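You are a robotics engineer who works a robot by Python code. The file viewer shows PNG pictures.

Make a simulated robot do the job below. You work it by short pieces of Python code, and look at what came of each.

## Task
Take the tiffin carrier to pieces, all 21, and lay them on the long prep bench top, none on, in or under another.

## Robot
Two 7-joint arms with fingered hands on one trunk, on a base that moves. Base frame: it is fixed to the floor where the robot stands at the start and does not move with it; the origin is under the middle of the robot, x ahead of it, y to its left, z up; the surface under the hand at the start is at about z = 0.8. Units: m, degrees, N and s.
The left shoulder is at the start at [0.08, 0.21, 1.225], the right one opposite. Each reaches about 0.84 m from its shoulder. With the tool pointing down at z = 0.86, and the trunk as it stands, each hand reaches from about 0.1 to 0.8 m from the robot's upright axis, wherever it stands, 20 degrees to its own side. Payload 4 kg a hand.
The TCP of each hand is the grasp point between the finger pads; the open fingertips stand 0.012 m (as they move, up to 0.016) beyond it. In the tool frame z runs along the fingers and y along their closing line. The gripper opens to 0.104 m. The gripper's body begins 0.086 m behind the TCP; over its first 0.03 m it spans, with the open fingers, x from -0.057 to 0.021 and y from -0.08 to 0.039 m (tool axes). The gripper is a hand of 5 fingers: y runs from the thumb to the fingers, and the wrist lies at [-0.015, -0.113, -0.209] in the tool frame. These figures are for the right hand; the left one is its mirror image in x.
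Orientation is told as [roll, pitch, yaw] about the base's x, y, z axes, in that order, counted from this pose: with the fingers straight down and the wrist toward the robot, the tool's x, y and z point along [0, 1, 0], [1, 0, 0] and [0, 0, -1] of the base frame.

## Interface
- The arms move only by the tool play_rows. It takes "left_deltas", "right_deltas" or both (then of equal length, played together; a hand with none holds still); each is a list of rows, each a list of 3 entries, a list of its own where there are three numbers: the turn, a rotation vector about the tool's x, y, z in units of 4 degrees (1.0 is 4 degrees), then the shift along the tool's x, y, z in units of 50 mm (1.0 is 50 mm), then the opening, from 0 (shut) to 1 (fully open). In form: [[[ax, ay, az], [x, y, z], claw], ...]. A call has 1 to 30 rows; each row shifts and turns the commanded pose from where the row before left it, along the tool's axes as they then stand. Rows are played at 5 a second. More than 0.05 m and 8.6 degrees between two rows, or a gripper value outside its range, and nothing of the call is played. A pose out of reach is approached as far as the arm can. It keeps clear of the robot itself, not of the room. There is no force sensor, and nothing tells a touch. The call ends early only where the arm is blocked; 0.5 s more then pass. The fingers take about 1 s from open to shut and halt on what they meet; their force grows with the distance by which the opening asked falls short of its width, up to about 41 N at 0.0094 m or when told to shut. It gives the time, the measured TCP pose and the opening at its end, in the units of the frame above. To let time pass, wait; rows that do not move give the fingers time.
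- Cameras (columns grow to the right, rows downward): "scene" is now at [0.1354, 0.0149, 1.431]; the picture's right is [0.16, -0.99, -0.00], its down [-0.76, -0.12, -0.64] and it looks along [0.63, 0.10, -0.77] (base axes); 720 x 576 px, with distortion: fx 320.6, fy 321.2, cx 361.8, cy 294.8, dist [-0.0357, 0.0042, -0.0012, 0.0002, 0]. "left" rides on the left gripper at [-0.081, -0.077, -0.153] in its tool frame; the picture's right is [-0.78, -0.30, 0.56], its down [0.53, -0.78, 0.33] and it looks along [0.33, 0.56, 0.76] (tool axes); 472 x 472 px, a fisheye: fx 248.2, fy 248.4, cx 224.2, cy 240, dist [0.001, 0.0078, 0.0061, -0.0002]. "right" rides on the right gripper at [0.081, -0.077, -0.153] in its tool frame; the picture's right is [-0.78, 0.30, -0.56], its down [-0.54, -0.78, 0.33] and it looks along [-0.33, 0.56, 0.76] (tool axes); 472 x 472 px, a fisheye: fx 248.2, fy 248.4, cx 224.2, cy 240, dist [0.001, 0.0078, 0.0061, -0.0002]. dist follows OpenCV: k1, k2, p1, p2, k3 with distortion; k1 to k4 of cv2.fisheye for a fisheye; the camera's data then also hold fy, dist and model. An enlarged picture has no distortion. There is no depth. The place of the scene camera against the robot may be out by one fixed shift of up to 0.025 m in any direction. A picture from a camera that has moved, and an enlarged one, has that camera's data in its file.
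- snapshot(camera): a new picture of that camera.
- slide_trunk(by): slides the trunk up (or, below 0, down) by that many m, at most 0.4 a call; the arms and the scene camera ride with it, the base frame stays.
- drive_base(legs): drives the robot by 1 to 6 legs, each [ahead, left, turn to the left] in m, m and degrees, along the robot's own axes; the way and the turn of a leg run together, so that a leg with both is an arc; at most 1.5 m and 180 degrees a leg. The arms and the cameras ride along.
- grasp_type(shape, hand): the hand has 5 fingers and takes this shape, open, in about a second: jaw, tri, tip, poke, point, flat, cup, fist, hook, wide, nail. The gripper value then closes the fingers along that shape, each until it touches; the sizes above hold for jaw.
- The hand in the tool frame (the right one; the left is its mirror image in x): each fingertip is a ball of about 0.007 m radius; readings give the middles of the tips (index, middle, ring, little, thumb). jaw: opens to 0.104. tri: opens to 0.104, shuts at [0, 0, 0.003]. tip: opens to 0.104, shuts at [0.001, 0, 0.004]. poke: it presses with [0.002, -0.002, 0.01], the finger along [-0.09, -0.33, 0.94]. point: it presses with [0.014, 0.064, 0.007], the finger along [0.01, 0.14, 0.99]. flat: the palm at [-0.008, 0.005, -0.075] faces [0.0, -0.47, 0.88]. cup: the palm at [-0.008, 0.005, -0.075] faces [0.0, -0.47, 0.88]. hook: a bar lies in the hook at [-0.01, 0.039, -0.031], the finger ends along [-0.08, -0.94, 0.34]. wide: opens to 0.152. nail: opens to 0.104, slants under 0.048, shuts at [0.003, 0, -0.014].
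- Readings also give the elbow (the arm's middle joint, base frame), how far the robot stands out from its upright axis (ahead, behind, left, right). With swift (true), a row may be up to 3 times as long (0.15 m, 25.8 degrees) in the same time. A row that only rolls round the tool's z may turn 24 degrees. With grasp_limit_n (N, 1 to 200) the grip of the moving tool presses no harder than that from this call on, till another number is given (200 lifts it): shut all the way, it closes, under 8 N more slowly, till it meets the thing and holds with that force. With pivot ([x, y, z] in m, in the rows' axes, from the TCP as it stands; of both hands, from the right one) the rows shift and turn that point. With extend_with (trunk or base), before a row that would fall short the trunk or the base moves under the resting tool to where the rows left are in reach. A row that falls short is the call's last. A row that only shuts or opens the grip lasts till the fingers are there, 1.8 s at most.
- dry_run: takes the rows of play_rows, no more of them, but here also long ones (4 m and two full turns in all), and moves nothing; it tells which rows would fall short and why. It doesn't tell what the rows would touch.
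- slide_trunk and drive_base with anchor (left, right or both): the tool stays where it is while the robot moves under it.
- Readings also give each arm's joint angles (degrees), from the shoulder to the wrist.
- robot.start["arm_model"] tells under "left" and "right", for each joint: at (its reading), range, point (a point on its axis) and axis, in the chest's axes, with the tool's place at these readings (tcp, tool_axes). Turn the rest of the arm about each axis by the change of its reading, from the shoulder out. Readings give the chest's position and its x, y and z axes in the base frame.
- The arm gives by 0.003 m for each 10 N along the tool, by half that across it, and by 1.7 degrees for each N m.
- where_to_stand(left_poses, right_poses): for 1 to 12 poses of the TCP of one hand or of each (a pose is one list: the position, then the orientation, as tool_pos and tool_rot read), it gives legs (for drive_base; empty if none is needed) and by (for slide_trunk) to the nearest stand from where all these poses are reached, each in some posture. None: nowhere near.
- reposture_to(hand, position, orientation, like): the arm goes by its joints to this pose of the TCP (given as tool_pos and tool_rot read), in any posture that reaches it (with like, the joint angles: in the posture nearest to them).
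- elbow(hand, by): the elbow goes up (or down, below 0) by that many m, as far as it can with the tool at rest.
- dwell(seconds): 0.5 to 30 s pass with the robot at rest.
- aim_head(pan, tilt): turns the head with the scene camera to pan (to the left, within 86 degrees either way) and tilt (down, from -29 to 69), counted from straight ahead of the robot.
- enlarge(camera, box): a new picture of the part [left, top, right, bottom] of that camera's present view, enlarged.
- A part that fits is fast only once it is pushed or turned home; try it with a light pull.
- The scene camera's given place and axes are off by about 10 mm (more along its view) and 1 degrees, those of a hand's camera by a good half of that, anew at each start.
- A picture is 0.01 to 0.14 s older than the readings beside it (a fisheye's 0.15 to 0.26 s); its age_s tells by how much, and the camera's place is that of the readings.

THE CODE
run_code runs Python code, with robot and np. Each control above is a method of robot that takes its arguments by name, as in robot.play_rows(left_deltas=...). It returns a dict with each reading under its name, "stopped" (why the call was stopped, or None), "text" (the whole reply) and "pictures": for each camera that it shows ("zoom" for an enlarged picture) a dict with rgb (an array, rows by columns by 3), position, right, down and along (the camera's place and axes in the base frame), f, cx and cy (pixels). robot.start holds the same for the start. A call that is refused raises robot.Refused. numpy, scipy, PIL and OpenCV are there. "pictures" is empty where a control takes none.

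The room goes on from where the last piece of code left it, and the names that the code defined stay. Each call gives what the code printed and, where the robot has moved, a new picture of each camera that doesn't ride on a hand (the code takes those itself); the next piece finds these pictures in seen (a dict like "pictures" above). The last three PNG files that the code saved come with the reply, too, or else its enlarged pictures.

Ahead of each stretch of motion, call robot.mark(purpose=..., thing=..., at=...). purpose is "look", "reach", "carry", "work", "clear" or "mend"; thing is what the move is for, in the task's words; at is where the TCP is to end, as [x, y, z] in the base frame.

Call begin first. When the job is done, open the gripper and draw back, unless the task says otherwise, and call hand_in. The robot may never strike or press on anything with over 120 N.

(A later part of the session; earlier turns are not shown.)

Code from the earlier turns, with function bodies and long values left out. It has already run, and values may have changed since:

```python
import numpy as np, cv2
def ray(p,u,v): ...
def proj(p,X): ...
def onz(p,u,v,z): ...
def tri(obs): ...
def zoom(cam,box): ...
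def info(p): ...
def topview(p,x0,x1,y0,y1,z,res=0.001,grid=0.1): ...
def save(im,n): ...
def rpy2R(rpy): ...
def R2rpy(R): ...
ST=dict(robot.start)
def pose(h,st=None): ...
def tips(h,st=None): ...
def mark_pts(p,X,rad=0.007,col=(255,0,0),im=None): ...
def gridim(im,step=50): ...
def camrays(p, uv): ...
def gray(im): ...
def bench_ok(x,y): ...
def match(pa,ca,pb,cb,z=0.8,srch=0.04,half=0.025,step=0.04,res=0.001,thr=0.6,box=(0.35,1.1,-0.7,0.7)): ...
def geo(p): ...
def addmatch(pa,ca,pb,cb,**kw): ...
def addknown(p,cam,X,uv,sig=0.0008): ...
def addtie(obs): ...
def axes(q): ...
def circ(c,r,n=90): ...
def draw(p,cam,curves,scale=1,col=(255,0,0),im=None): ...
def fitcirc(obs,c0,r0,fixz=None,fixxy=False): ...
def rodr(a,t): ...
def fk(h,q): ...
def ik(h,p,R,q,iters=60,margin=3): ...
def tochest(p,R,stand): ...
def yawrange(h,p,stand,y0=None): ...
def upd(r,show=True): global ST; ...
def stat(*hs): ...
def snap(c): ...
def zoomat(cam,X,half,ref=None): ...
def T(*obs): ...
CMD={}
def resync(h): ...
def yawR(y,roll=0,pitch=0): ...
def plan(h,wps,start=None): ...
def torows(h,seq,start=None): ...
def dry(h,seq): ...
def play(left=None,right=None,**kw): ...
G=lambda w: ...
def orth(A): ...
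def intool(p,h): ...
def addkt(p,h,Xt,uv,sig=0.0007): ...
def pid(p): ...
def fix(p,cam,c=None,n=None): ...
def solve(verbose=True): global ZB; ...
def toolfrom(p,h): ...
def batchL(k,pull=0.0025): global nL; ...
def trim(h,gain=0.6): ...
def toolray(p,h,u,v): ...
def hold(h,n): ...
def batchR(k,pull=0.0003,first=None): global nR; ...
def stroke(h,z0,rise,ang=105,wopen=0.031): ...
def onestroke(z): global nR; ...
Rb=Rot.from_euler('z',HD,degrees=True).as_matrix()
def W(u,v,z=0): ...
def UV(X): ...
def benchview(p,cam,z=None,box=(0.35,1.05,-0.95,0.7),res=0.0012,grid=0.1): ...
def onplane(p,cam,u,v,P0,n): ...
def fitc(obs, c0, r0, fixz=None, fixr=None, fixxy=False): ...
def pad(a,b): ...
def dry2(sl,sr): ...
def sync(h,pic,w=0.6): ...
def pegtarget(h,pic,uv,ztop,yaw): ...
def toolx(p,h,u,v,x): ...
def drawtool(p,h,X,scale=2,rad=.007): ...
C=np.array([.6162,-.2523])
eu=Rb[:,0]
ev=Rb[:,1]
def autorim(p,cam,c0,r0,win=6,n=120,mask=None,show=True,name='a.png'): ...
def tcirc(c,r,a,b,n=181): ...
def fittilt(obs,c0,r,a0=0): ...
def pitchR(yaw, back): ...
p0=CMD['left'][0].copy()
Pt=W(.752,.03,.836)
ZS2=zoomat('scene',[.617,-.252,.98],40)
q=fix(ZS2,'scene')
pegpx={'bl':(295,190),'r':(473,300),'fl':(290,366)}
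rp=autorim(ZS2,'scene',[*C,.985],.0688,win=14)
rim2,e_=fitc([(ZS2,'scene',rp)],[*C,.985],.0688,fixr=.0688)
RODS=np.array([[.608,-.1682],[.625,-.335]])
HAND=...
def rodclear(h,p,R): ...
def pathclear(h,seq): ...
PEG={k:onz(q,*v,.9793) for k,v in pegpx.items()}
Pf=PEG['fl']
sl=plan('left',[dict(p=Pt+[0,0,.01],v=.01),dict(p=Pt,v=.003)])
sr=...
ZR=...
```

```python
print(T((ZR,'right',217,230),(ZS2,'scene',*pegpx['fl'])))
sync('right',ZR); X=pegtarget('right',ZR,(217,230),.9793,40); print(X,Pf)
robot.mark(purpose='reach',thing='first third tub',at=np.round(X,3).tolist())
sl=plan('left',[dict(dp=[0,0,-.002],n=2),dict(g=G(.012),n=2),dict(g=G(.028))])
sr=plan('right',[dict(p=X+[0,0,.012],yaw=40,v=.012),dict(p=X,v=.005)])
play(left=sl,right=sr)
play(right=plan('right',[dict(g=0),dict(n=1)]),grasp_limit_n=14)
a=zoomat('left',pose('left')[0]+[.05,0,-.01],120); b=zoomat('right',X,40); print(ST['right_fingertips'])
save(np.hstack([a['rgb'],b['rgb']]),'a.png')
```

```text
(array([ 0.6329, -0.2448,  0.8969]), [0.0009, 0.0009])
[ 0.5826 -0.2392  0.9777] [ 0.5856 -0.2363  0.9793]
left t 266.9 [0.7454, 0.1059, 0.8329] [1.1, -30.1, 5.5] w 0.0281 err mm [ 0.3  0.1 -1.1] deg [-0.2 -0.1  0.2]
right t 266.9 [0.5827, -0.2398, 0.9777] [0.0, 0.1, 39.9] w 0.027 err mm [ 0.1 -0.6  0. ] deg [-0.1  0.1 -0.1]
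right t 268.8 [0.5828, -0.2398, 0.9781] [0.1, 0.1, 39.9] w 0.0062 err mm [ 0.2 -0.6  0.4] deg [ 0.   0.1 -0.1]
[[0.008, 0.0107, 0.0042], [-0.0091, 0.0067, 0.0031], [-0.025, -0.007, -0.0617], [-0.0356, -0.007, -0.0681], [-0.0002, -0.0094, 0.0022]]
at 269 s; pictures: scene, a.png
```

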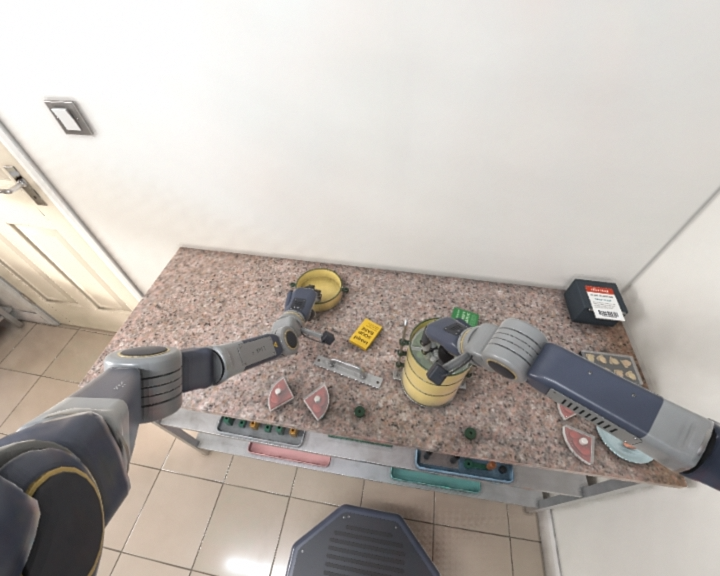

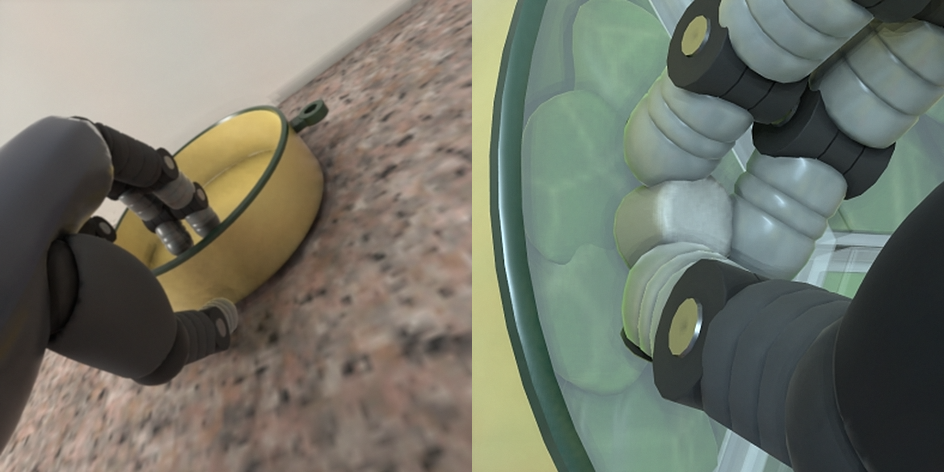

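```python
P=W(.565,-.572,.841); Pr=PEG['r']
robot.mark(purpose='carry',thing='first third tub',at=np.round(P,3).tolist())
p0=CMD['right'][0].copy()
sr=plan('right',[dict(dp=[0,0,.008],v=.004),dict(dp=[0,0,.036],v=.012),dict(p=[p0[0]-.005,p0[1],1.05],v=.02),dict(p=W(.49,-.32,1.065),yaw=35,v=.03),dict(p=W(.475,-.45,1.05),yaw=15,v=.035),dict(p=W(.54,-.56,.98),yaw=-10,v=.035),dict(p=P+[0,0,.04],yaw=-20,v=.035)])
sl=plan('left',[dict(dp=[0,0,.04],v=.014),dict(p=[.66,.07,.97],R=pitchR(6,12),v=.03),dict(p=[.60,0,1.06],yaw=6,v=.03)])
sl=sl+[sl[-1]]*4
sl=sl+plan('left',[dict(p=[.605,-.12,1.10]),dict(p=[.615,-.23,1.095]),dict(p=[Pr[0],Pr[1],1.07],g=G(.026),v=.03),dict(p=[Pr[0],Pr[1],1.012],v=.025)],start=sl[-1])
print(len(sl),len(sr),pathclear('right',sr),pathclear('left',sl))
if dry2(sl,sr):
    play(left=sl,right=sr)
    ZL=zoomat('left',Pr+[0,0,.01],70); ZR=zoomat('right',P,110); ZS=zoomat('scene',[.617,-.252,.97],40)
    print(toolfrom(ZR,'right')[0],toolfrom(ZL,'left')[0],ST['right_fingertips'])
```

```text
30 22 (0.0219, 2, 0, 0) (0.0304, 0, 0, 21)
30 ['every row is in reach']
left t 276.0 [0.6217, -0.2866, 1.0129] [-0.2, -0.2, 6.0] w 0.0256 err mm [ 0.3 -0.5  0.9] deg [-0.2 -0.2 -0. ]
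right t 276.0 [0.6219, -0.5122, 0.8779] [0.3, -0.2, -19.8] w 0.0062 err mm [ 2.  -0.2 -3.1] deg [ 0.2 -0.3  0.2]
[ 0.6212 -0.5126  0.8798] [ 0.6221 -0.2857  1.0139] [[0.008, 0.0107, 0.0042], [-0.0073, 0.0048, 0.0029], [-0.0256, -0.0045, -0.0649], [-0.0367, -0.0066, -0.0693], [0.0023, -0.0091, 0.0016]]
at 276 s; pictures: scene, 409_zoom.png, 411_zoom.png, 413_zoom.png
```

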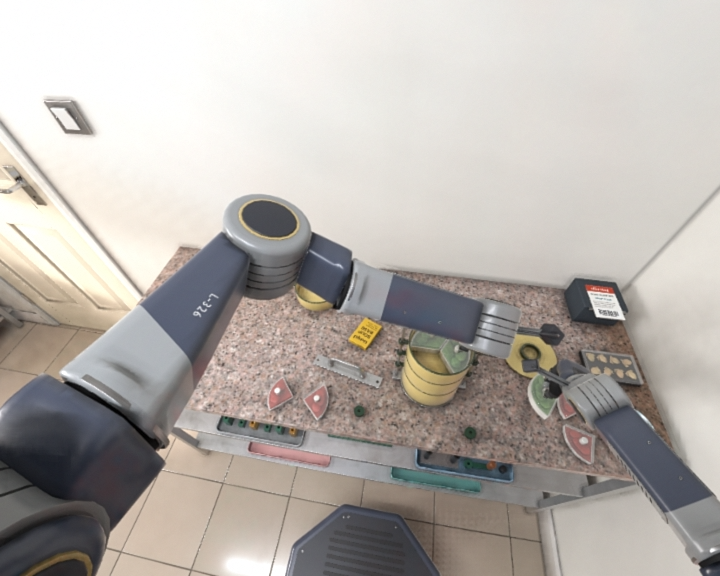

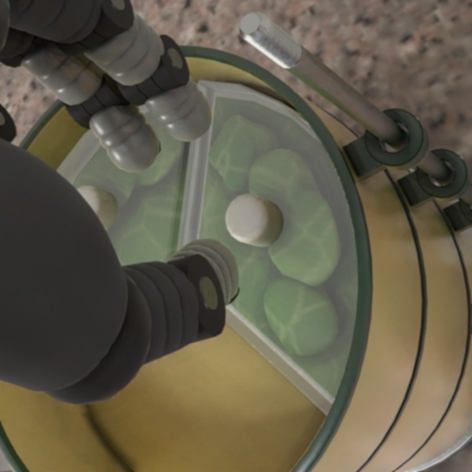

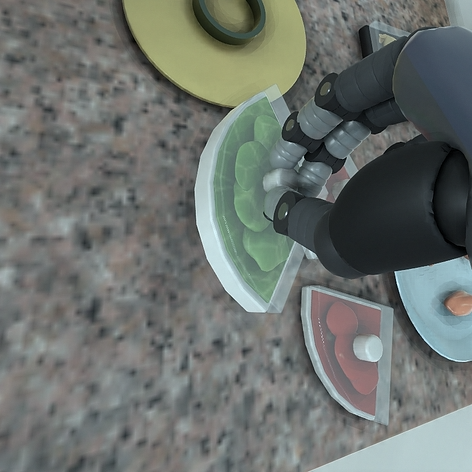

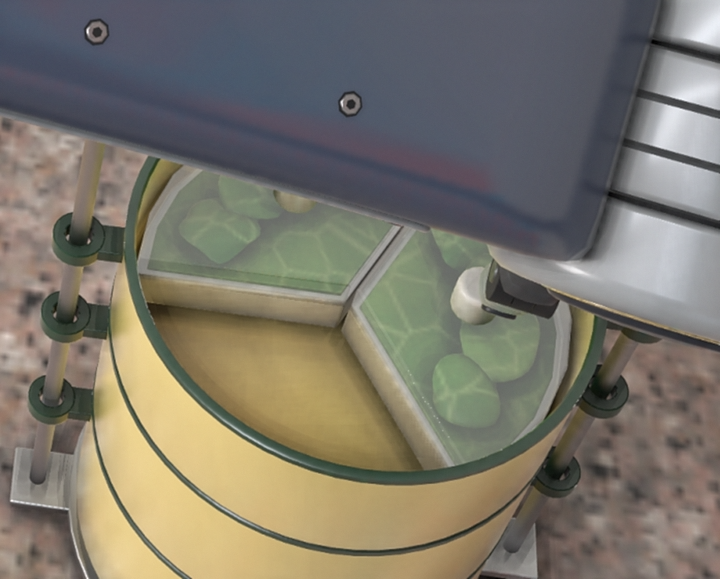

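```python
for uv in((165,305),(250,316),(335,325)): print(onplane(ZS,'scene',*uv,np.array([.6175,-.251,0])+0.001*eu,eu))
for uv in((160,280),(250,291),(338,300)): print(onplane(ZS,'scene',*uv,np.array([.6175,-.251,0])+0.001*eu,eu))
print(T((ZL,'left',244,218),(ZS2,'scene',*pegpx['r'])),onz(fix(ZL,'left'),244,218,.9793),Pr)
a=zoomat('right',pose('right')[0],45); b=zoomat('scene',pose('right')[0]+[0,0,-.02],22)
```

```text
[ 0.6132 -0.1985  0.9391]
[ 0.6158 -0.2248  0.9396]
[ 0.6185 -0.2507  0.9413]
[ 0.6128 -0.1953  0.9538]
[ 0.6156 -0.2226  0.9547]
[ 0.6183 -0.2489  0.9565]
(array([ 0.6213, -0.2862,  0.979 ]), [0.0003, 0.0003]) [ 0.621  -0.2865  0.9793] [ 0.6214 -0.2861  0.9793]
at 276 s; pictures: 416_zoom.png, 418_zoom.png
```

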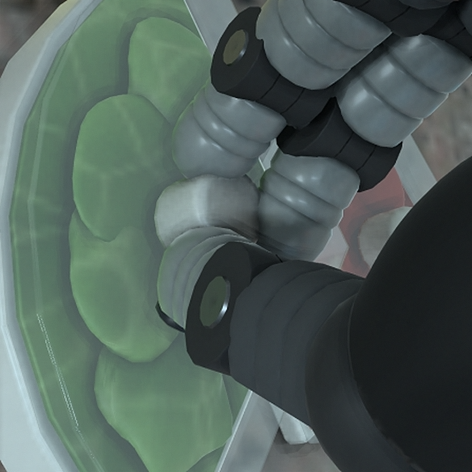

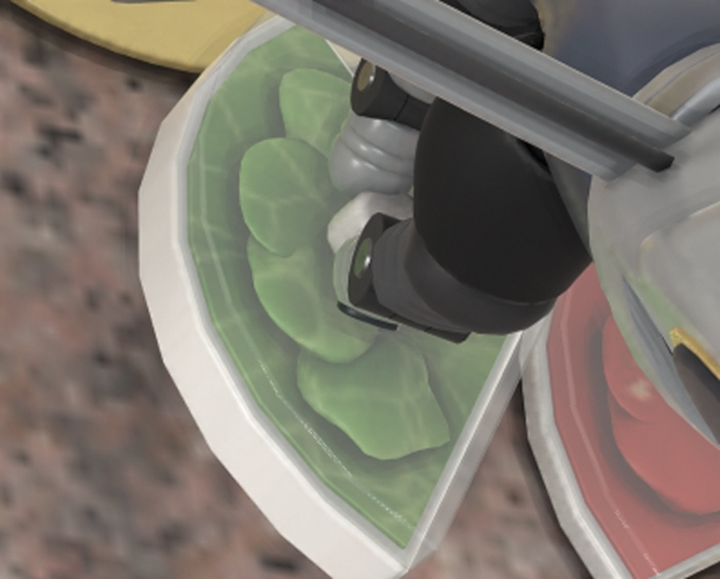

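```python
def pegtarget(h,pic,uv,ztop,yaw,prior=None):
    X=onz(fix(pic,h),*uv,ztop); d=np.array([np.cos(np.radians(yaw)),np.sin(np.radians(yaw)),0]); s=np.array([-d[1],d[0],0])*(1 if h=='left' else -1)
    return X-0.0012*d+0.0003*s+np.array([0,0,-0.002])
sync('left',ZL); X=pegtarget('left',ZL,(244,218),.9793,6); print(X)
CMD['right'][0]=0.5*(CMD['right'][0]+toolfrom(ZR,'right')[0])
P=W(.561,-.569,.8405)
sr=plan('right',[dict(p=P+[0,0,.012],v=.012),dict(p=P,v=.003)])
sl=plan('left',[dict(p=X+[0,0,.012],yaw=6,v=.012),dict(p=X,v=.005)])
play(left=sl,right=sr)
a=zoomat('right',pose('right')[0],90); b=zoomat('left',X,45)
save(np.hstack([a['rgb'],b['rgb']]),'a.png')
```

```text
[ 0.6198 -0.2863  0.9773]
left t 277.8 [0.6192, -0.2861, 0.9771] [-0.3, -0.2, 6.0] w 0.0255 err mm [-0.6  0.2 -0.2] deg [-0.3 -0.2 -0. ]
right t 277.8 [0.6167, -0.5082, 0.8419] [0.2, -0.3, -19.8] w 0.0056 err mm [1.1 1.2 1.4] deg [ 0.1 -0.4  0.2]
at 278 s; pictures: scene, a.png
```

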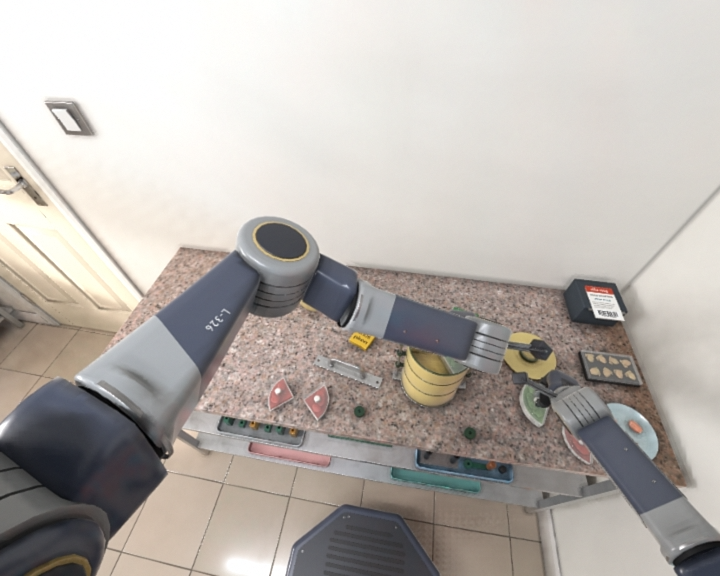

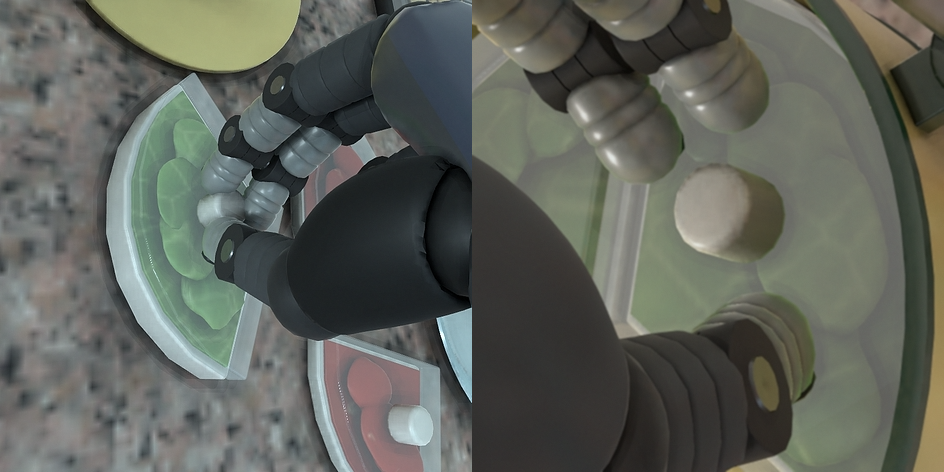

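```python
def toolz(p,h,u,v,z):
    o,d=toolray(p,h,u,v); return o+d*(z-o[2])/d[2]
print('peg top in tool',toolz(b,'left',241,212,-.002),'base',toolz(b,'left',272,217,.0125))
robot.mark(purpose='reach',thing='second third tub',at=np.round(X,3).tolist())
play(right=plan('right',[dict(g=G(.014),n=2),dict(g=G(.028))]),left=plan('left',[dict(g=0),dict(n=2)]),grasp_limit_n=14)
a=zoomat('right',pose('right')[0],90); b=zoomat('left',X,45); print(ST['left_fingertips'])
save(np.hstack([a['rgb'],b['rgb']]),'a.png')
```

```text
peg top in tool [-0.0021 -0.0001 -0.002 ] base [0.0002 0.0031 0.0125]
left t 279.7 [0.6198, -0.2864, 0.9761] [-0.3, -0.3, 6.0] w 0.0035 err mm [ 0.  -0.1 -1.2] deg [-0.3 -0.3 -0. ]
right t 279.7 [0.6152, -0.5087, 0.8414] [0.3, -0.2, -19.8] w 0.0287 err mm [-0.4  0.7  0.9] deg [ 0.2 -0.3  0.2]
[[-0.0081, 0.0087, 0.0047], [0.0092, 0.0059, 0.0031], [0.0248, -0.0061, -0.063], [0.0356, -0.0088, -0.0679], [0.0002, -0.0121, 0.0031]]
at 280 s; pictures: scene, a.png
```

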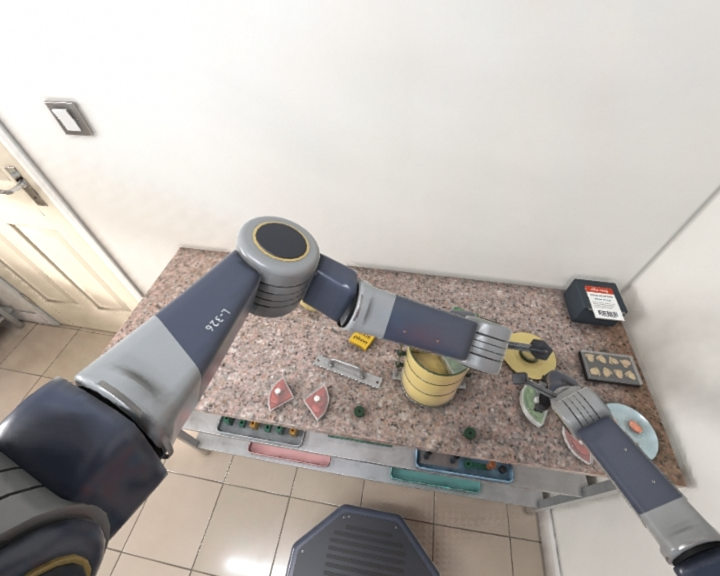

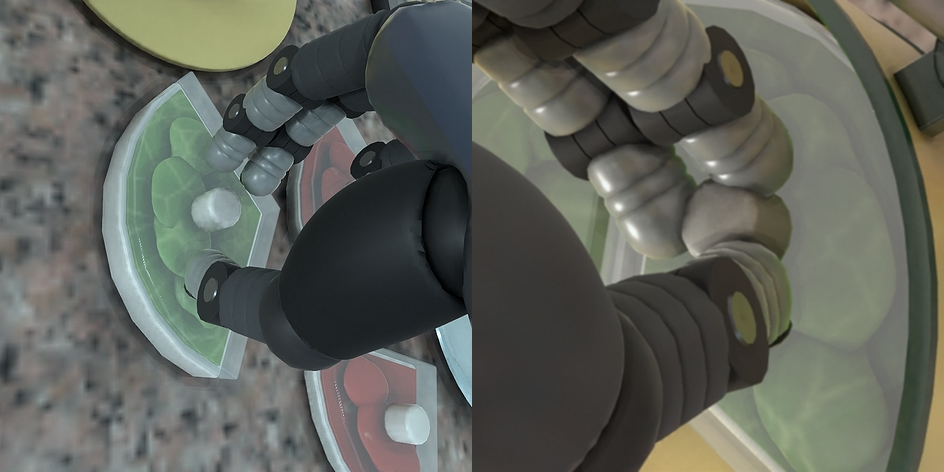

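```python
P=W(.497,.13,.840); Pb=PEG['bl']
robot.mark(purpose='carry',thing='second third tub',at=np.round(P,3).tolist())
p0=CMD['left'][0].copy()
sl=plan('left',[dict(dp=[0,0,.008],v=.004),dict(dp=[0,.002,.036],v=.012),dict(p=[p0[0]-.01,p0[1]+.01,1.05],v=.02),dict(p=W(.49,-.31,1.065),v=.03),dict(p=W(.47,-.18,1.06),v=.035),dict(p=W(.485,.07,1.0),v=.038),dict(p=W(.497,.125,.94),v=.035),dict(p=P+[0,0,.04],v=.03)])
sr=plan('right',[dict(dp=[0,0,.04],v=.02),dict(p=[.625,-.52,.98],yaw=-15,v=.03)])
sr=sr+[sr[-1]]*8
sr=sr+plan('right',[dict(p=[.635,-.45,1.09],yaw=-20),dict(p=[.645,-.33,1.105],yaw=-26),dict(p=[Pb[0],Pb[1],1.085],yaw=-31,g=G(.025)),dict(p=[Pb[0],Pb[1],1.012],v=.025)],start=sr[-1])
print(len(sl),len(sr),pathclear('right',sr),pathclear('left',sl))
if dry2(sl,sr):
    play(left=sl,right=sr)
    ZR=zoomat('right',Pb+[0,0,.01],70); ZL=zoomat('left',P,110); ZS=zoomat('scene',[.617,-.252,.97],40)
    print(toolfrom(ZR,'right')[0],toolfrom(ZL,'left')[0],ST['left_fingertips'])
```

```text
29 28 (0.0168, 14, 0, 27) (0.0265, 15, 1, 0)
29 ['every row is in reach']
left t 286.8 [0.4817, 0.1792, 0.8761] [-0.3, -0.2, 6.0] w 0.0038 err mm [ 0.4 -0.4 -3.9] deg [-0.3 -0.2 -0. ]
right t 286.8 [0.6453, -0.2303, 1.0136] [0.0, 0.0, -30.8] w 0.0247 err mm [-1.  -0.1  1.6] deg [0.  0.  0.2]
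[ 0.6459 -0.2303  1.0127] [0.4805 0.1784 0.8764] [[-0.0092, 0.009, 0.005], [0.0098, 0.0051, 0.0033], [0.0247, -0.004, -0.0654], [0.0366, -0.005, -0.071], [-0.001, -0.01, 0.0017]]
at 287 s; pictures: scene, 434_zoom.png, 436_zoom.png, 438_zoom.png
```

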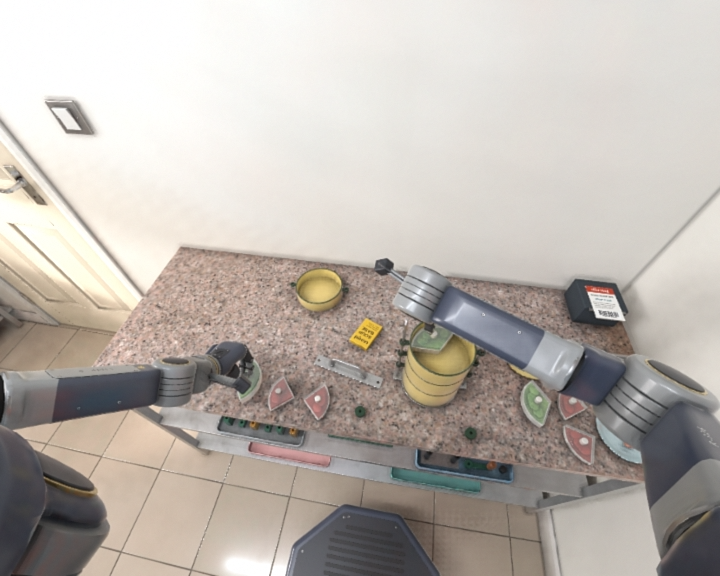

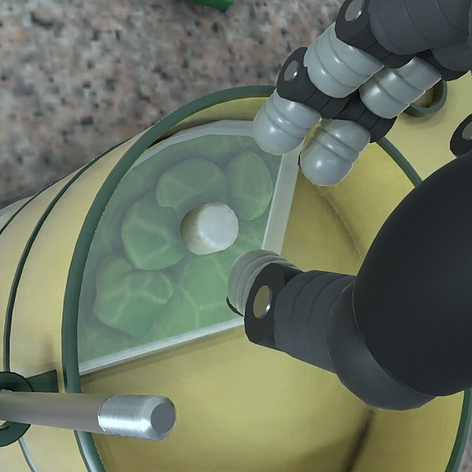

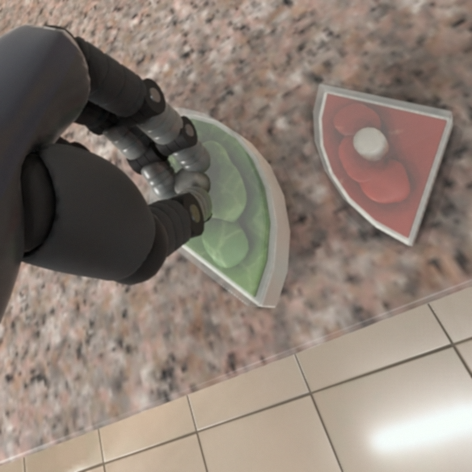

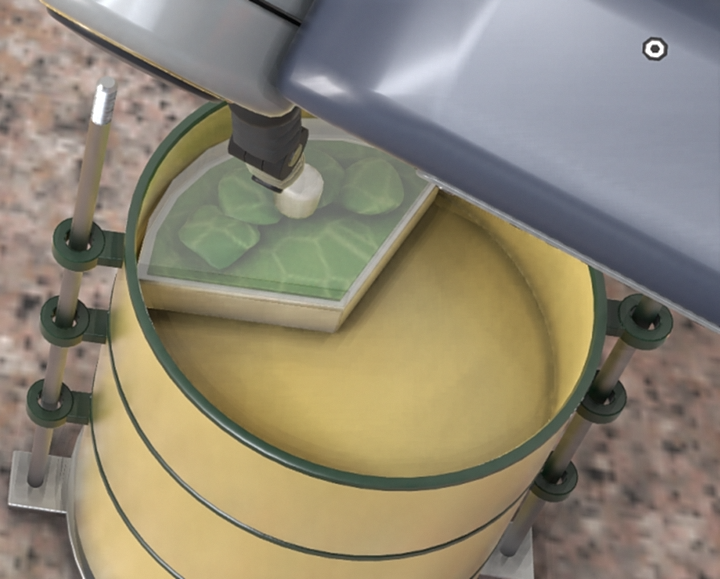

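```python
print(T((ZR,'right',215,226),(ZS2,'scene',*pegpx['bl'])))
sync('right',ZR); X=pegtarget('right',ZR,(215,226),.9793,-31); print(X,Pb)
CMD['left'][0]=toolfrom(ZL,'left')[0]
sl=plan('left',[dict(p=P+[0,0,.012],v=.012),dict(p=P+[0,0,.0003],v=.003)])
sr=plan('right',[dict(p=X+[0,0,.012],yaw=-31,v=.012),dict(p=X,v=.005)])
play(left=sl,right=sr)
a=zoomat('left',pose('left')[0],90); b=zoomat('right',X,45)
save(np.hstack([a['rgb'],gridim(b['rgb'])]),'a.png')
```

```text
(array([ 0.6468, -0.2297,  0.9773]), [0.0009, 0.0009])
[ 0.6448 -0.2273  0.9773] [ 0.6463 -0.2302  0.9793]
left t 288.5 [0.4827, 0.1799, 0.8423] [-0.3, -0.3, 6.0] w 0.0025 err mm [1.4 0.3 2. ] deg [-0.3 -0.3 -0. ]
right t 288.5 [0.6452, -0.2261, 0.9776] [0.0, 0.0, -30.8] w 0.0247 err mm [0.4 1.2 0.3] deg [0.  0.  0.2]
at 289 s; pictures: scene, a.png
```

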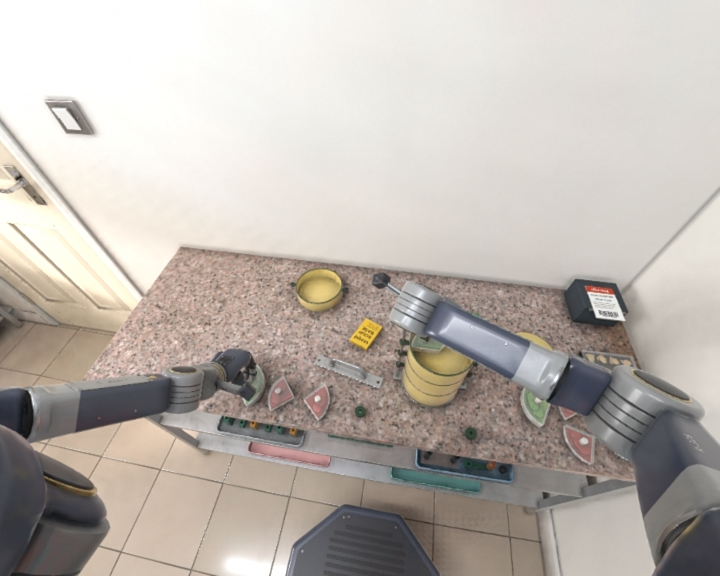

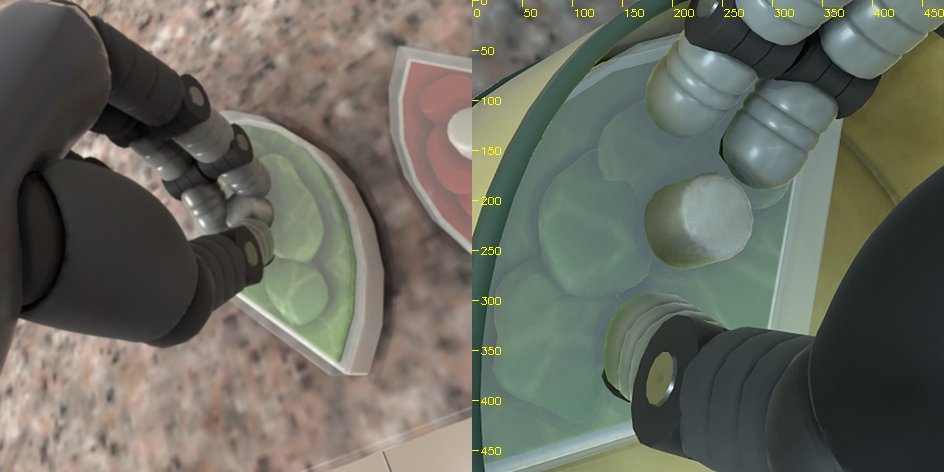

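```python
t=toolz(b,'right',244,214,-.002); print('peg top in tool',t)
d=CMD['right'][1]@np.array([t[0],t[1]-0.0008,0]); d=d if np.linalg.norm(d)>0.001 else 0*d; print(d)
robot.mark(purpose='reach',thing='last third tub',at=np.round(X+d,3).tolist())
play(left=plan('left',[dict(g=G(.014),n=2),dict(g=G(.028))]),right=plan('right',[dict(dp=d,g=G(.02)),dict(g=0),dict(n=1)]),grasp_limit_n=14)
a=zoomat('left',pose('left')[0],90); b=zoomat('right',X,45); print(ST['right_fingertips'])
save(np.hstack([a['rgb'],b['rgb']]),'a.png')
```

```text
peg top in tool [-0.0003  0.0008 -0.002 ]
[-0. -0.  0.]
left t 290.4 [0.4838, 0.1806, 0.8396] [-0.3, -0.2, 6.0] w 0.0262 err mm [ 2.5  1.  -0.7] deg [-0.3 -0.2 -0. ]
right t 290.4 [0.6454, -0.2261, 0.9775] [-0.1, -0.1, -30.8] w 0.0047 err mm [0.6 1.2 0.2] deg [-0.1 -0.   0.2]
[[0.0079, 0.0058, 0.0033], [-0.0084, 0.0116, 0.0042], [-0.0246, -0.0067, -0.0593], [-0.0367, -0.0079, -0.0648], [0.0008, -0.0087, 0.0024]]
at 290 s; pictures: scene, a.png
```

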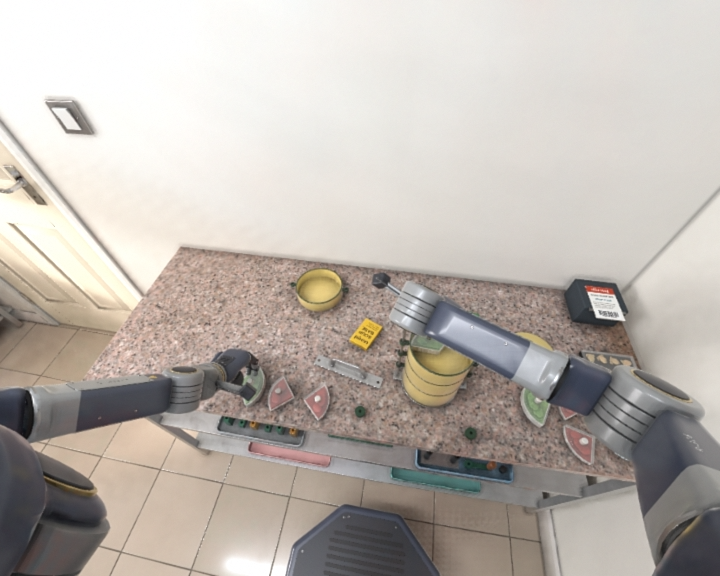

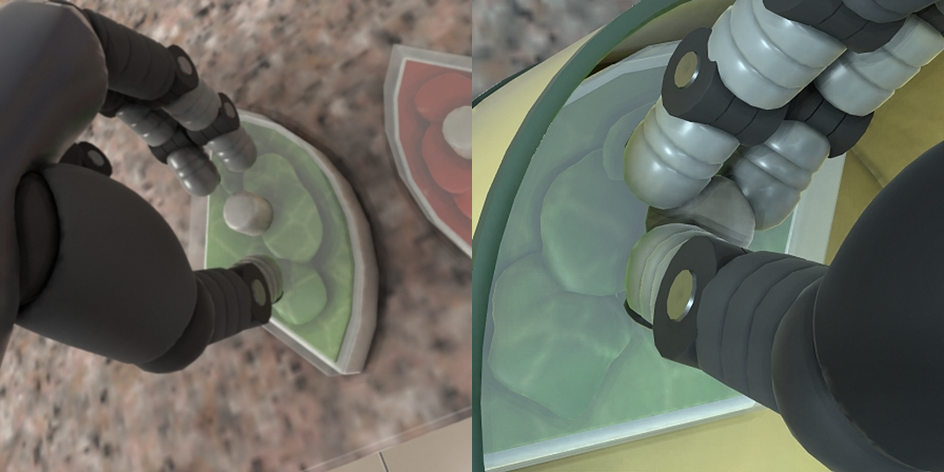

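```python
P=W(.56,-.482,.8402)
robot.mark(purpose='carry',thing='last third tub',at=np.round(P,3).tolist())
p0=CMD['right'][0].copy()
sr=plan('right',[dict(dp=[0,0,.008],v=.004),dict(dp=[-.003,-.002,.02],v=.008)])
sl=plan('left',[dict(dp=[0,0,.04],v=.02),dict(p=[.485,.10,.96],v=.035)])
play(left=sl,right=sr); print(ST['right_fingertips'])
b=zoomat('right',pose('right')[0],70); ZS=zoomat('scene',[.617,-.252,.97],40)
```

```text
left t 292.1 [0.4849, 0.1001, 0.9622] [-0.3, -0.2, 6.1] w 0.0262 err mm [-0.1  0.1  2.2] deg [-0.3 -0.2  0.1]
right t 292.1 [0.6427, -0.2286, 1.0059] [0.0, 0.0, -30.8] w 0.0042 err mm [0.9 0.7 0.6] deg [0.  0.  0.2]
[[0.0075, 0.0049, 0.0034], [-0.0096, 0.0108, 0.0036], [-0.0241, -0.0037, -0.0668], [-0.037, -0.0058, -0.071], [0.0008, -0.0087, 0.0024]]
at 292 s; pictures: scene, 454_zoom.png, 456_zoom.png
```

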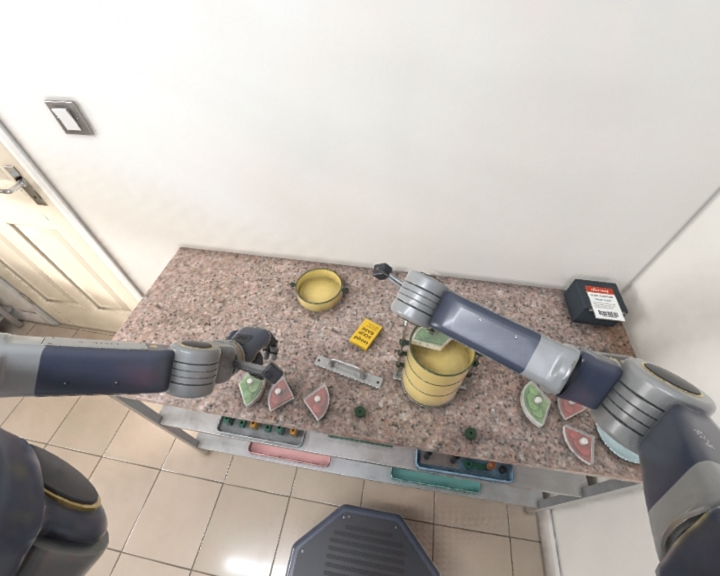

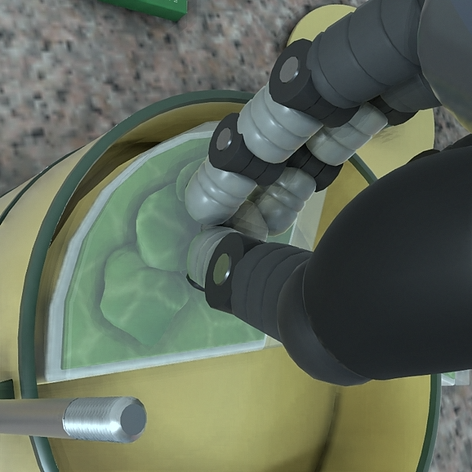

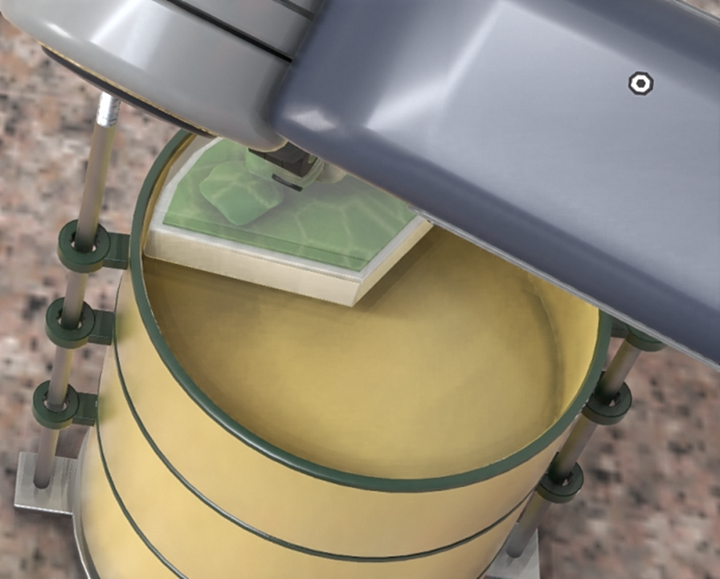

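```python
trim('left')
C2=np.array([.6172,-.2518]); Xp=np.array([*C2,.984])-0.0682*eu
sr=plan('right',[dict(p=[.632,-.24,1.05],v=.02),dict(p=W(.56,-.313,1.068),yaw=-18,v=.025),dict(p=W(.485,-.335,1.065),yaw=0,v=.03),dict(p=W(.475,-.44,1.04),yaw=15,v=.035),dict(p=W(.54,-.485,.97),yaw=25,v=.035),dict(p=P+[0,0,.04],v=.035)])
sl=hold('left',11)+plan('left',[dict(p=[.50,-.06,1.04],R=pitchR(6,10)),dict(p=[.52,-.19,1.06],R=pitchR(5.8,18),g=G(.03)),dict(p=Xp+[-.004,0,.055],R=pitchR(5.8,20)),dict(p=Xp+[0,0,.028],v=.02)])
print(len(sl),len(sr),pathclear('right',sr),pathclear('left',sl))
if dry2(sl,sr):
    play(left=sl,right=sr)
    ZL=zoomat('left',Xp+[.04,0,0],110); ZR=zoomat('right',P,110); ZS=zoomat('scene',[.617,-.252,.97],40)
    print(toolfrom(ZR,'right')[0],toolfrom(ZL,'left')[0],ST['right_fingertips'])
```

```text
24 19 (0.0211, 14, 0, 0) (0.0523, 4, 0, 19)
24 ['every row is in reach']
left t 298.0 [0.5517, -0.2562, 1.0125] [0.2, -20.1, 5.7] w 0.0272 err mm [2.4 2.5 0.5] deg [ 0.2 -0.1 -0. ]
right t 298.0 [0.6061, -0.4218, 0.88] [0.1, 0.0, 24.9] w 0.0033 err mm [ 0.3  1.1 -0.2] deg [ 0.1  0.  -0.1]
[ 0.6048 -0.4232  0.8814] [ 0.5487 -0.2573  1.0131] [[0.0079, 0.0031, 0.0033], [-0.0085, 0.0133, 0.0035], [-0.0241, -0.0037, -0.0668], [-0.037, -0.0058, -0.071], [-0.0003, -0.0083, 0.0026]]
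at 298 s; pictures: scene, 461_zoom.png, 463_zoom.png, 465_zoom.png
```

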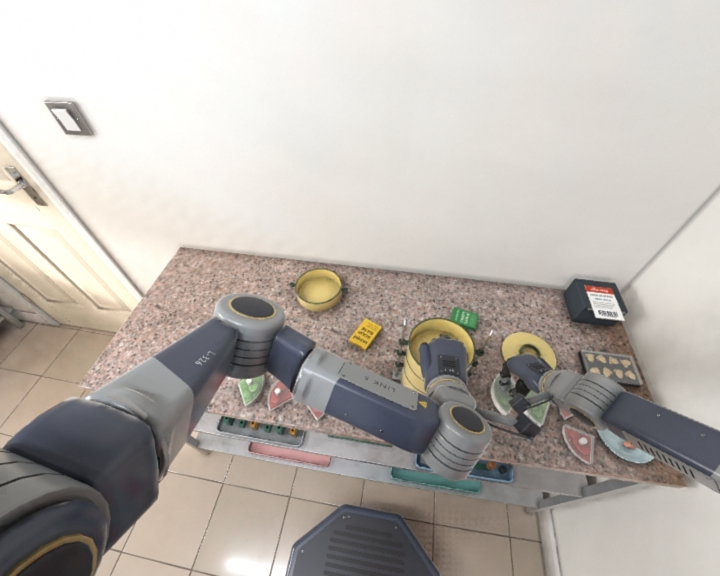

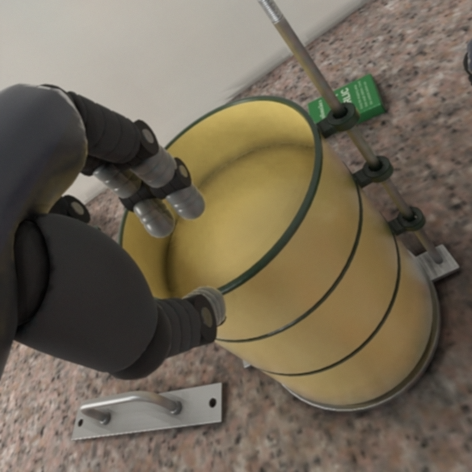

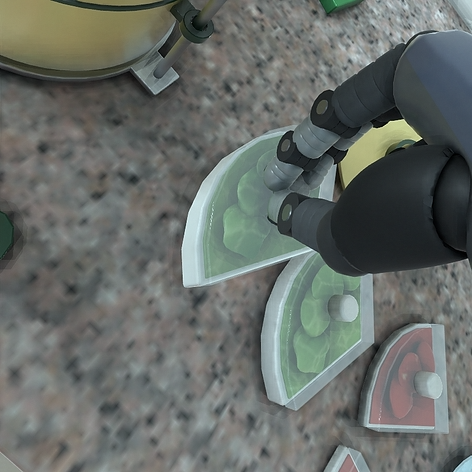

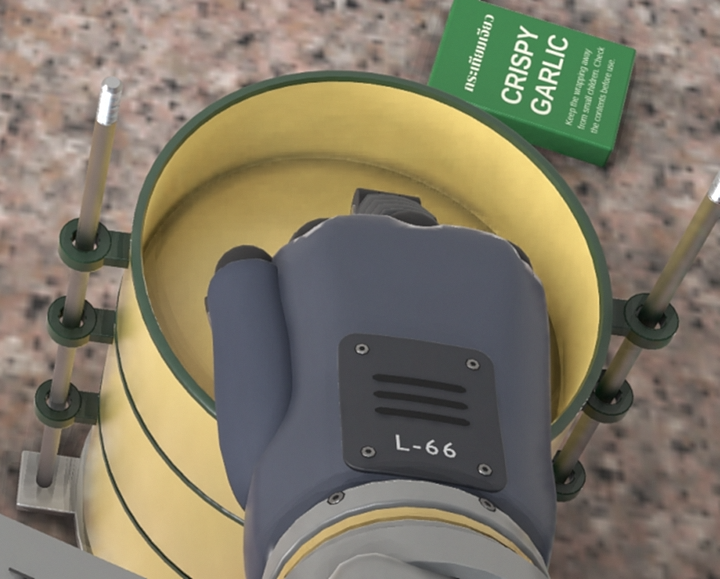

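```python
pl=autorim(ZL,'left',[*C2,.984],.0686,win=12); ps=autorim(ZS,'scene',[*C2,.984],.0686,win=14)
c,e_=fitc([(ZL,'left',pl),(ZS,'scene',ps)],[*C2,.984],.0686,fixr=.0686); print(len(pl),len(ps),c,e_)
c3,e_=fitc([(ZL,'left',pl)],[*C2,.984],.0686,fixz=.984); print(c3,e_)
sync('left',ZL)
Xp=np.array([c3[0],c3[1],.984-.0105])-(c3[3]-0.0003)*eu; print(Xp)
CMD['right'][0]=0.5*(CMD['right'][0]+toolfrom(ZR,'right')[0])
sr=plan('right',[dict(p=P+[0,0,.012],v=.014),dict(p=P,v=.004),dict(g=G(.014),n=2),dict(g=G(.028))])
sl=plan('left',[dict(p=Xp+[0,0,.015],v=.012),dict(p=Xp,v=.006)])
if dry2(sl,sr):
    play(left=sl,right=sr)
    a=zoomat('right',pose('right')[0],90); b=zoomat('left',Xp+[.02,0,0],80)
    save(np.hstack([a['rgb'],b['rgb']]),'a.png')
```

```text
53 80 [ 0.6175 -0.2517  0.982   0.0686] 0.0023
[ 0.614  -0.2522  0.984   0.0679] 0.0032
[ 0.5468 -0.259   0.9735]
9 ['every row is in reach']
left t 301.1 [0.5491, -0.2592, 0.9726] [0.2, -20.1, 5.7] w 0.0272 err mm [ 2.3 -0.2 -0.9] deg [ 0.1 -0.  -0. ]
right t 301.1 [0.6069, -0.4223, 0.8398] [0.1, 0.0, 24.9] w 0.0297 err mm [ 1.1  0.6 -0.4] deg [ 0.1  0.  -0.1]
at 301 s; pictures: scene, a.png
```

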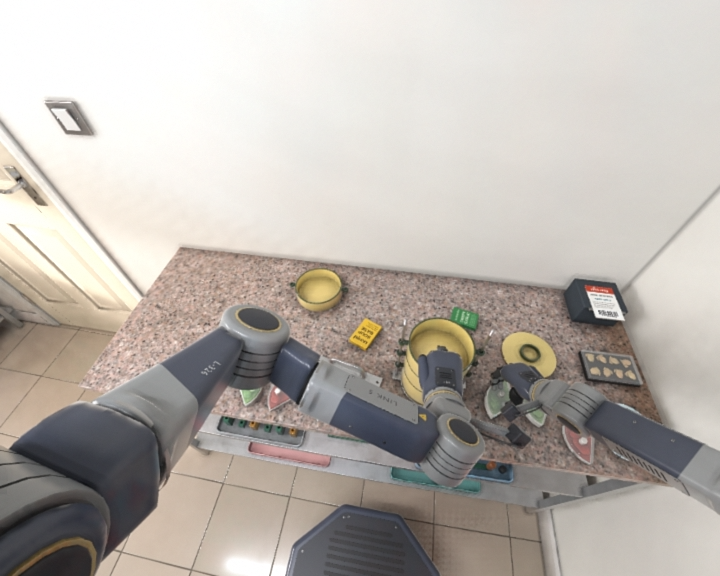

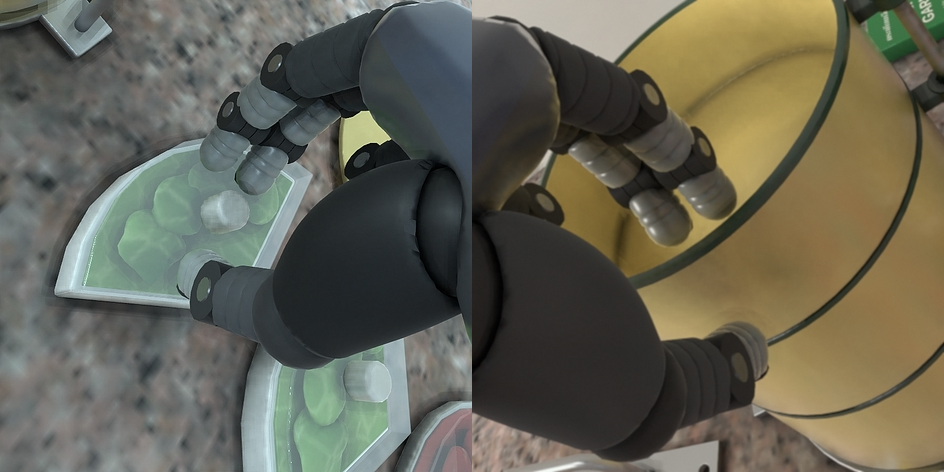

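```python
pl=np.array([(168,281),(230,248),(290,195),(340,125),(368,50),(100,107),(160,48),(215,5)])
c3,e_=fitc([(b,'left',pl)],[*C2,.984],.0686,fixr=.0686); pp=toolfrom(b,'left')[0]; print(c3,e_,pp,Rb.T@(c3[:3]-pp))
c3,e_=fitc([(b,'left',pl)],[*C2,.984],.0686,fixz=.9835); print(c3,e_,Rb.T@(c3[:3]-pp))
```

```text
[ 0.6151 -0.2508  0.9831  0.0686] 0.0019 [ 0.5485 -0.2591  0.9734] [0.0672 0.0016 0.0097]
[ 0.6144 -0.2512  0.9835  0.0683] 0.0019 [0.0664 0.0012 0.0101]
at 301 s; pictures: none, as the robot has not moved
```

```python
robot.mark(purpose='reach',thing='second tin',at=np.round(Xp,3).tolist())
sr=plan('right',[dict(dp=[0,0,.03],v=.015),dict(p=W(.55,-.58,.93),yaw=15,v=.03)])
sl=plan('left',[dict(dp=-0.001*eu+0.001*ev,g=G(.016)),dict(g=G(.006),n=2),dict(g=0),dict(n=1)])
play(left=sl,right=sr,grasp_limit_n=200); print(ST['left_fingertips'])
a=zoomat('left',Xp+[.04,0,0],110)
Pt=W(.735,.235,.843)
robot.mark(purpose='carry',thing='second tin',at=np.round(Pt,3).tolist())
play(left=plan('left',[dict(dp=[0,0,.005],R=pitchR(5.8,27),n=3),dict(dp=[0,0,.01],v=.005)])); print(ST['left_fingertips'])
ZL=zoomat('left',Xp+[.04,0,0.015],110); ZS=zoomat('scene',[.617,-.252,.99],42); ZR=zoomat('right',[.617,-.252,.95],70)
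save(np.hstack([a['rgb'],ZL['rgb'],ZR['rgb']]),'a.png'); save(ZS['rgb'],'b.png')
```

```text
left t 302.8 [0.5472, -0.2592, 0.9732] [0.2, -20.1, 5.7] w 0.0058 err mm [ 1.5 -1.1 -0.3] deg [ 0.1 -0.  -0. ]
right t 302.8 [0.6064, -0.5218, 0.9296] [0.2, -0.1, 15.2] w 0.0298 err mm [ 0.6 -0.4 -0.4] deg [ 0.2 -0.   0.2]
[[-0.0069, 0.0075, 0.0032], [0.0103, 0.0087, 0.002], [0.0245, -0.007, -0.0621], [0.0363, -0.0075, -0.0671], [0.0004, -0.004, -0.0007]]
left t 304.2 [0.5456, -0.2592, 0.9883] [-0.1, -26.8, 5.7] w 0.0054 err mm [-0.1 -1.1 -0.2] deg [-0.1  0.2 -0.1]
[[-0.0083, 0.0076, 0.0032], [0.0088, 0.0097, 0.0025], [0.0252, -0.0044, -0.0657], [0.0372, -0.0059, -0.0696], [0.0003, -0.0033, -0.0008]]
at 304 s; pictures: scene, a.png, b.png
```

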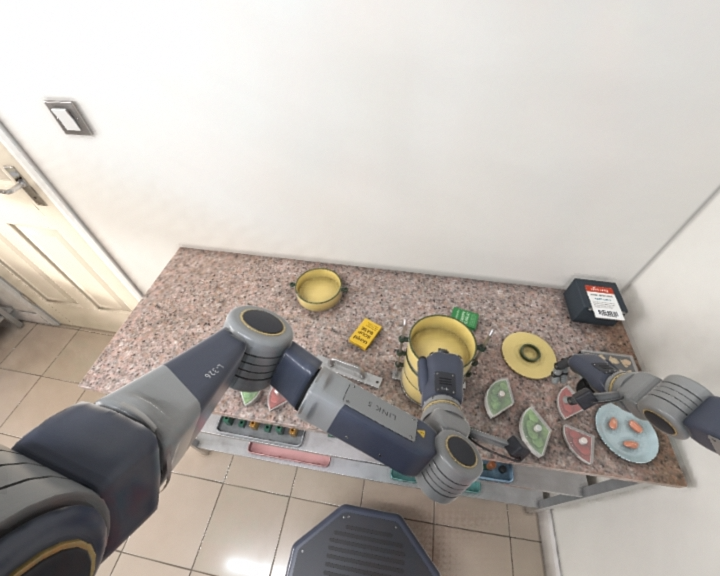

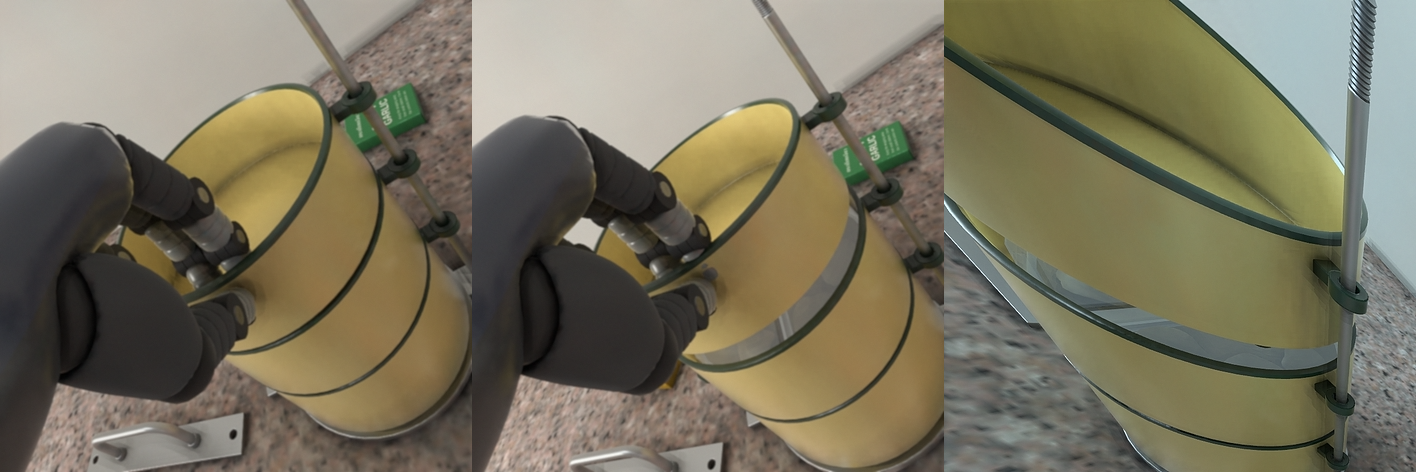

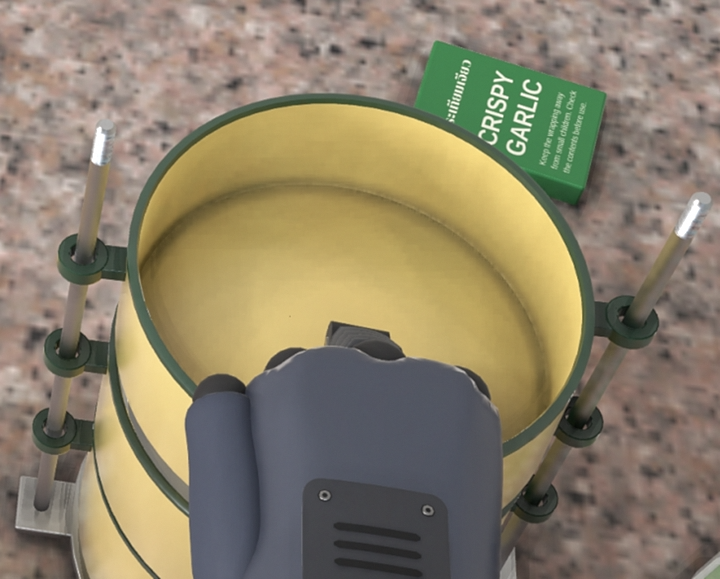

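```python
def heldtin(ZL,ZS,h,cz,a0=0):
    pp=toolfrom(ZL,h)[0]; c0=pp+0.068*eu+[0,0,cz]
    c,a_,b_=c0,a0,0
    pl=autorim(ZL,h,c0,.0686,win=16); ps=autorim(ZS,'scene',c0,.0686,win=22)
    c,a_,b_,e_=fittilt([(ZL,h,pl),(ZS,'scene',ps)],c0,.0686,a0); print(len(pl),len(ps),'centre',c,'rel',Rb.T@(c-pp),'sag',round(a_,1),'side',round(b_,1),'res',round(e_,4)); return c,a_,b_
c,a_,b_=heldtin(ZL,ZS,'left',.008)
```

```text
38 75 centre [ 0.6183 -0.251   0.9963] rel [ 0.0733 -0.0004  0.0071] sag 2.5 side -0.8 res 0.0002
at 304 s; pictures: none, as the robot has not moved
```

```python
p0=CMD['left'][0].copy()
Rt=pitchR(5.8,29.5)
sl=plan('left',[dict(dp=[0.0005,0,.02],v=.008,R=Rt),dict(p=[p0[0]+.001,p0[1],1.07],v=.013),dict(p=[p0[0]+.001,p0[1],1.12],v=.025)])
play(left=sl); print(ST['left_fingertips'])
ZL=zoomat('left',pose('left')[0]+[.05,0,-.03],140); ZS=zoomat('scene',[.617,-.252,1.03],65)
```

```text
left t 306.7 [0.5477, -0.2562, 1.1209] [0.2, -29.4, 5.8] w 0.0053 err mm [1.  1.9 0.9] deg [0.2 0.1 0.1]
[[-0.0083, 0.0076, 0.0032], [0.0077, 0.0091, 0.0027], [0.0252, -0.0044, -0.0657], [0.0372, -0.0059, -0.0696], [0.0006, -0.0025, 0.0001]]
at 307 s; pictures: scene, 487_zoom.png, 489_zoom.png
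```

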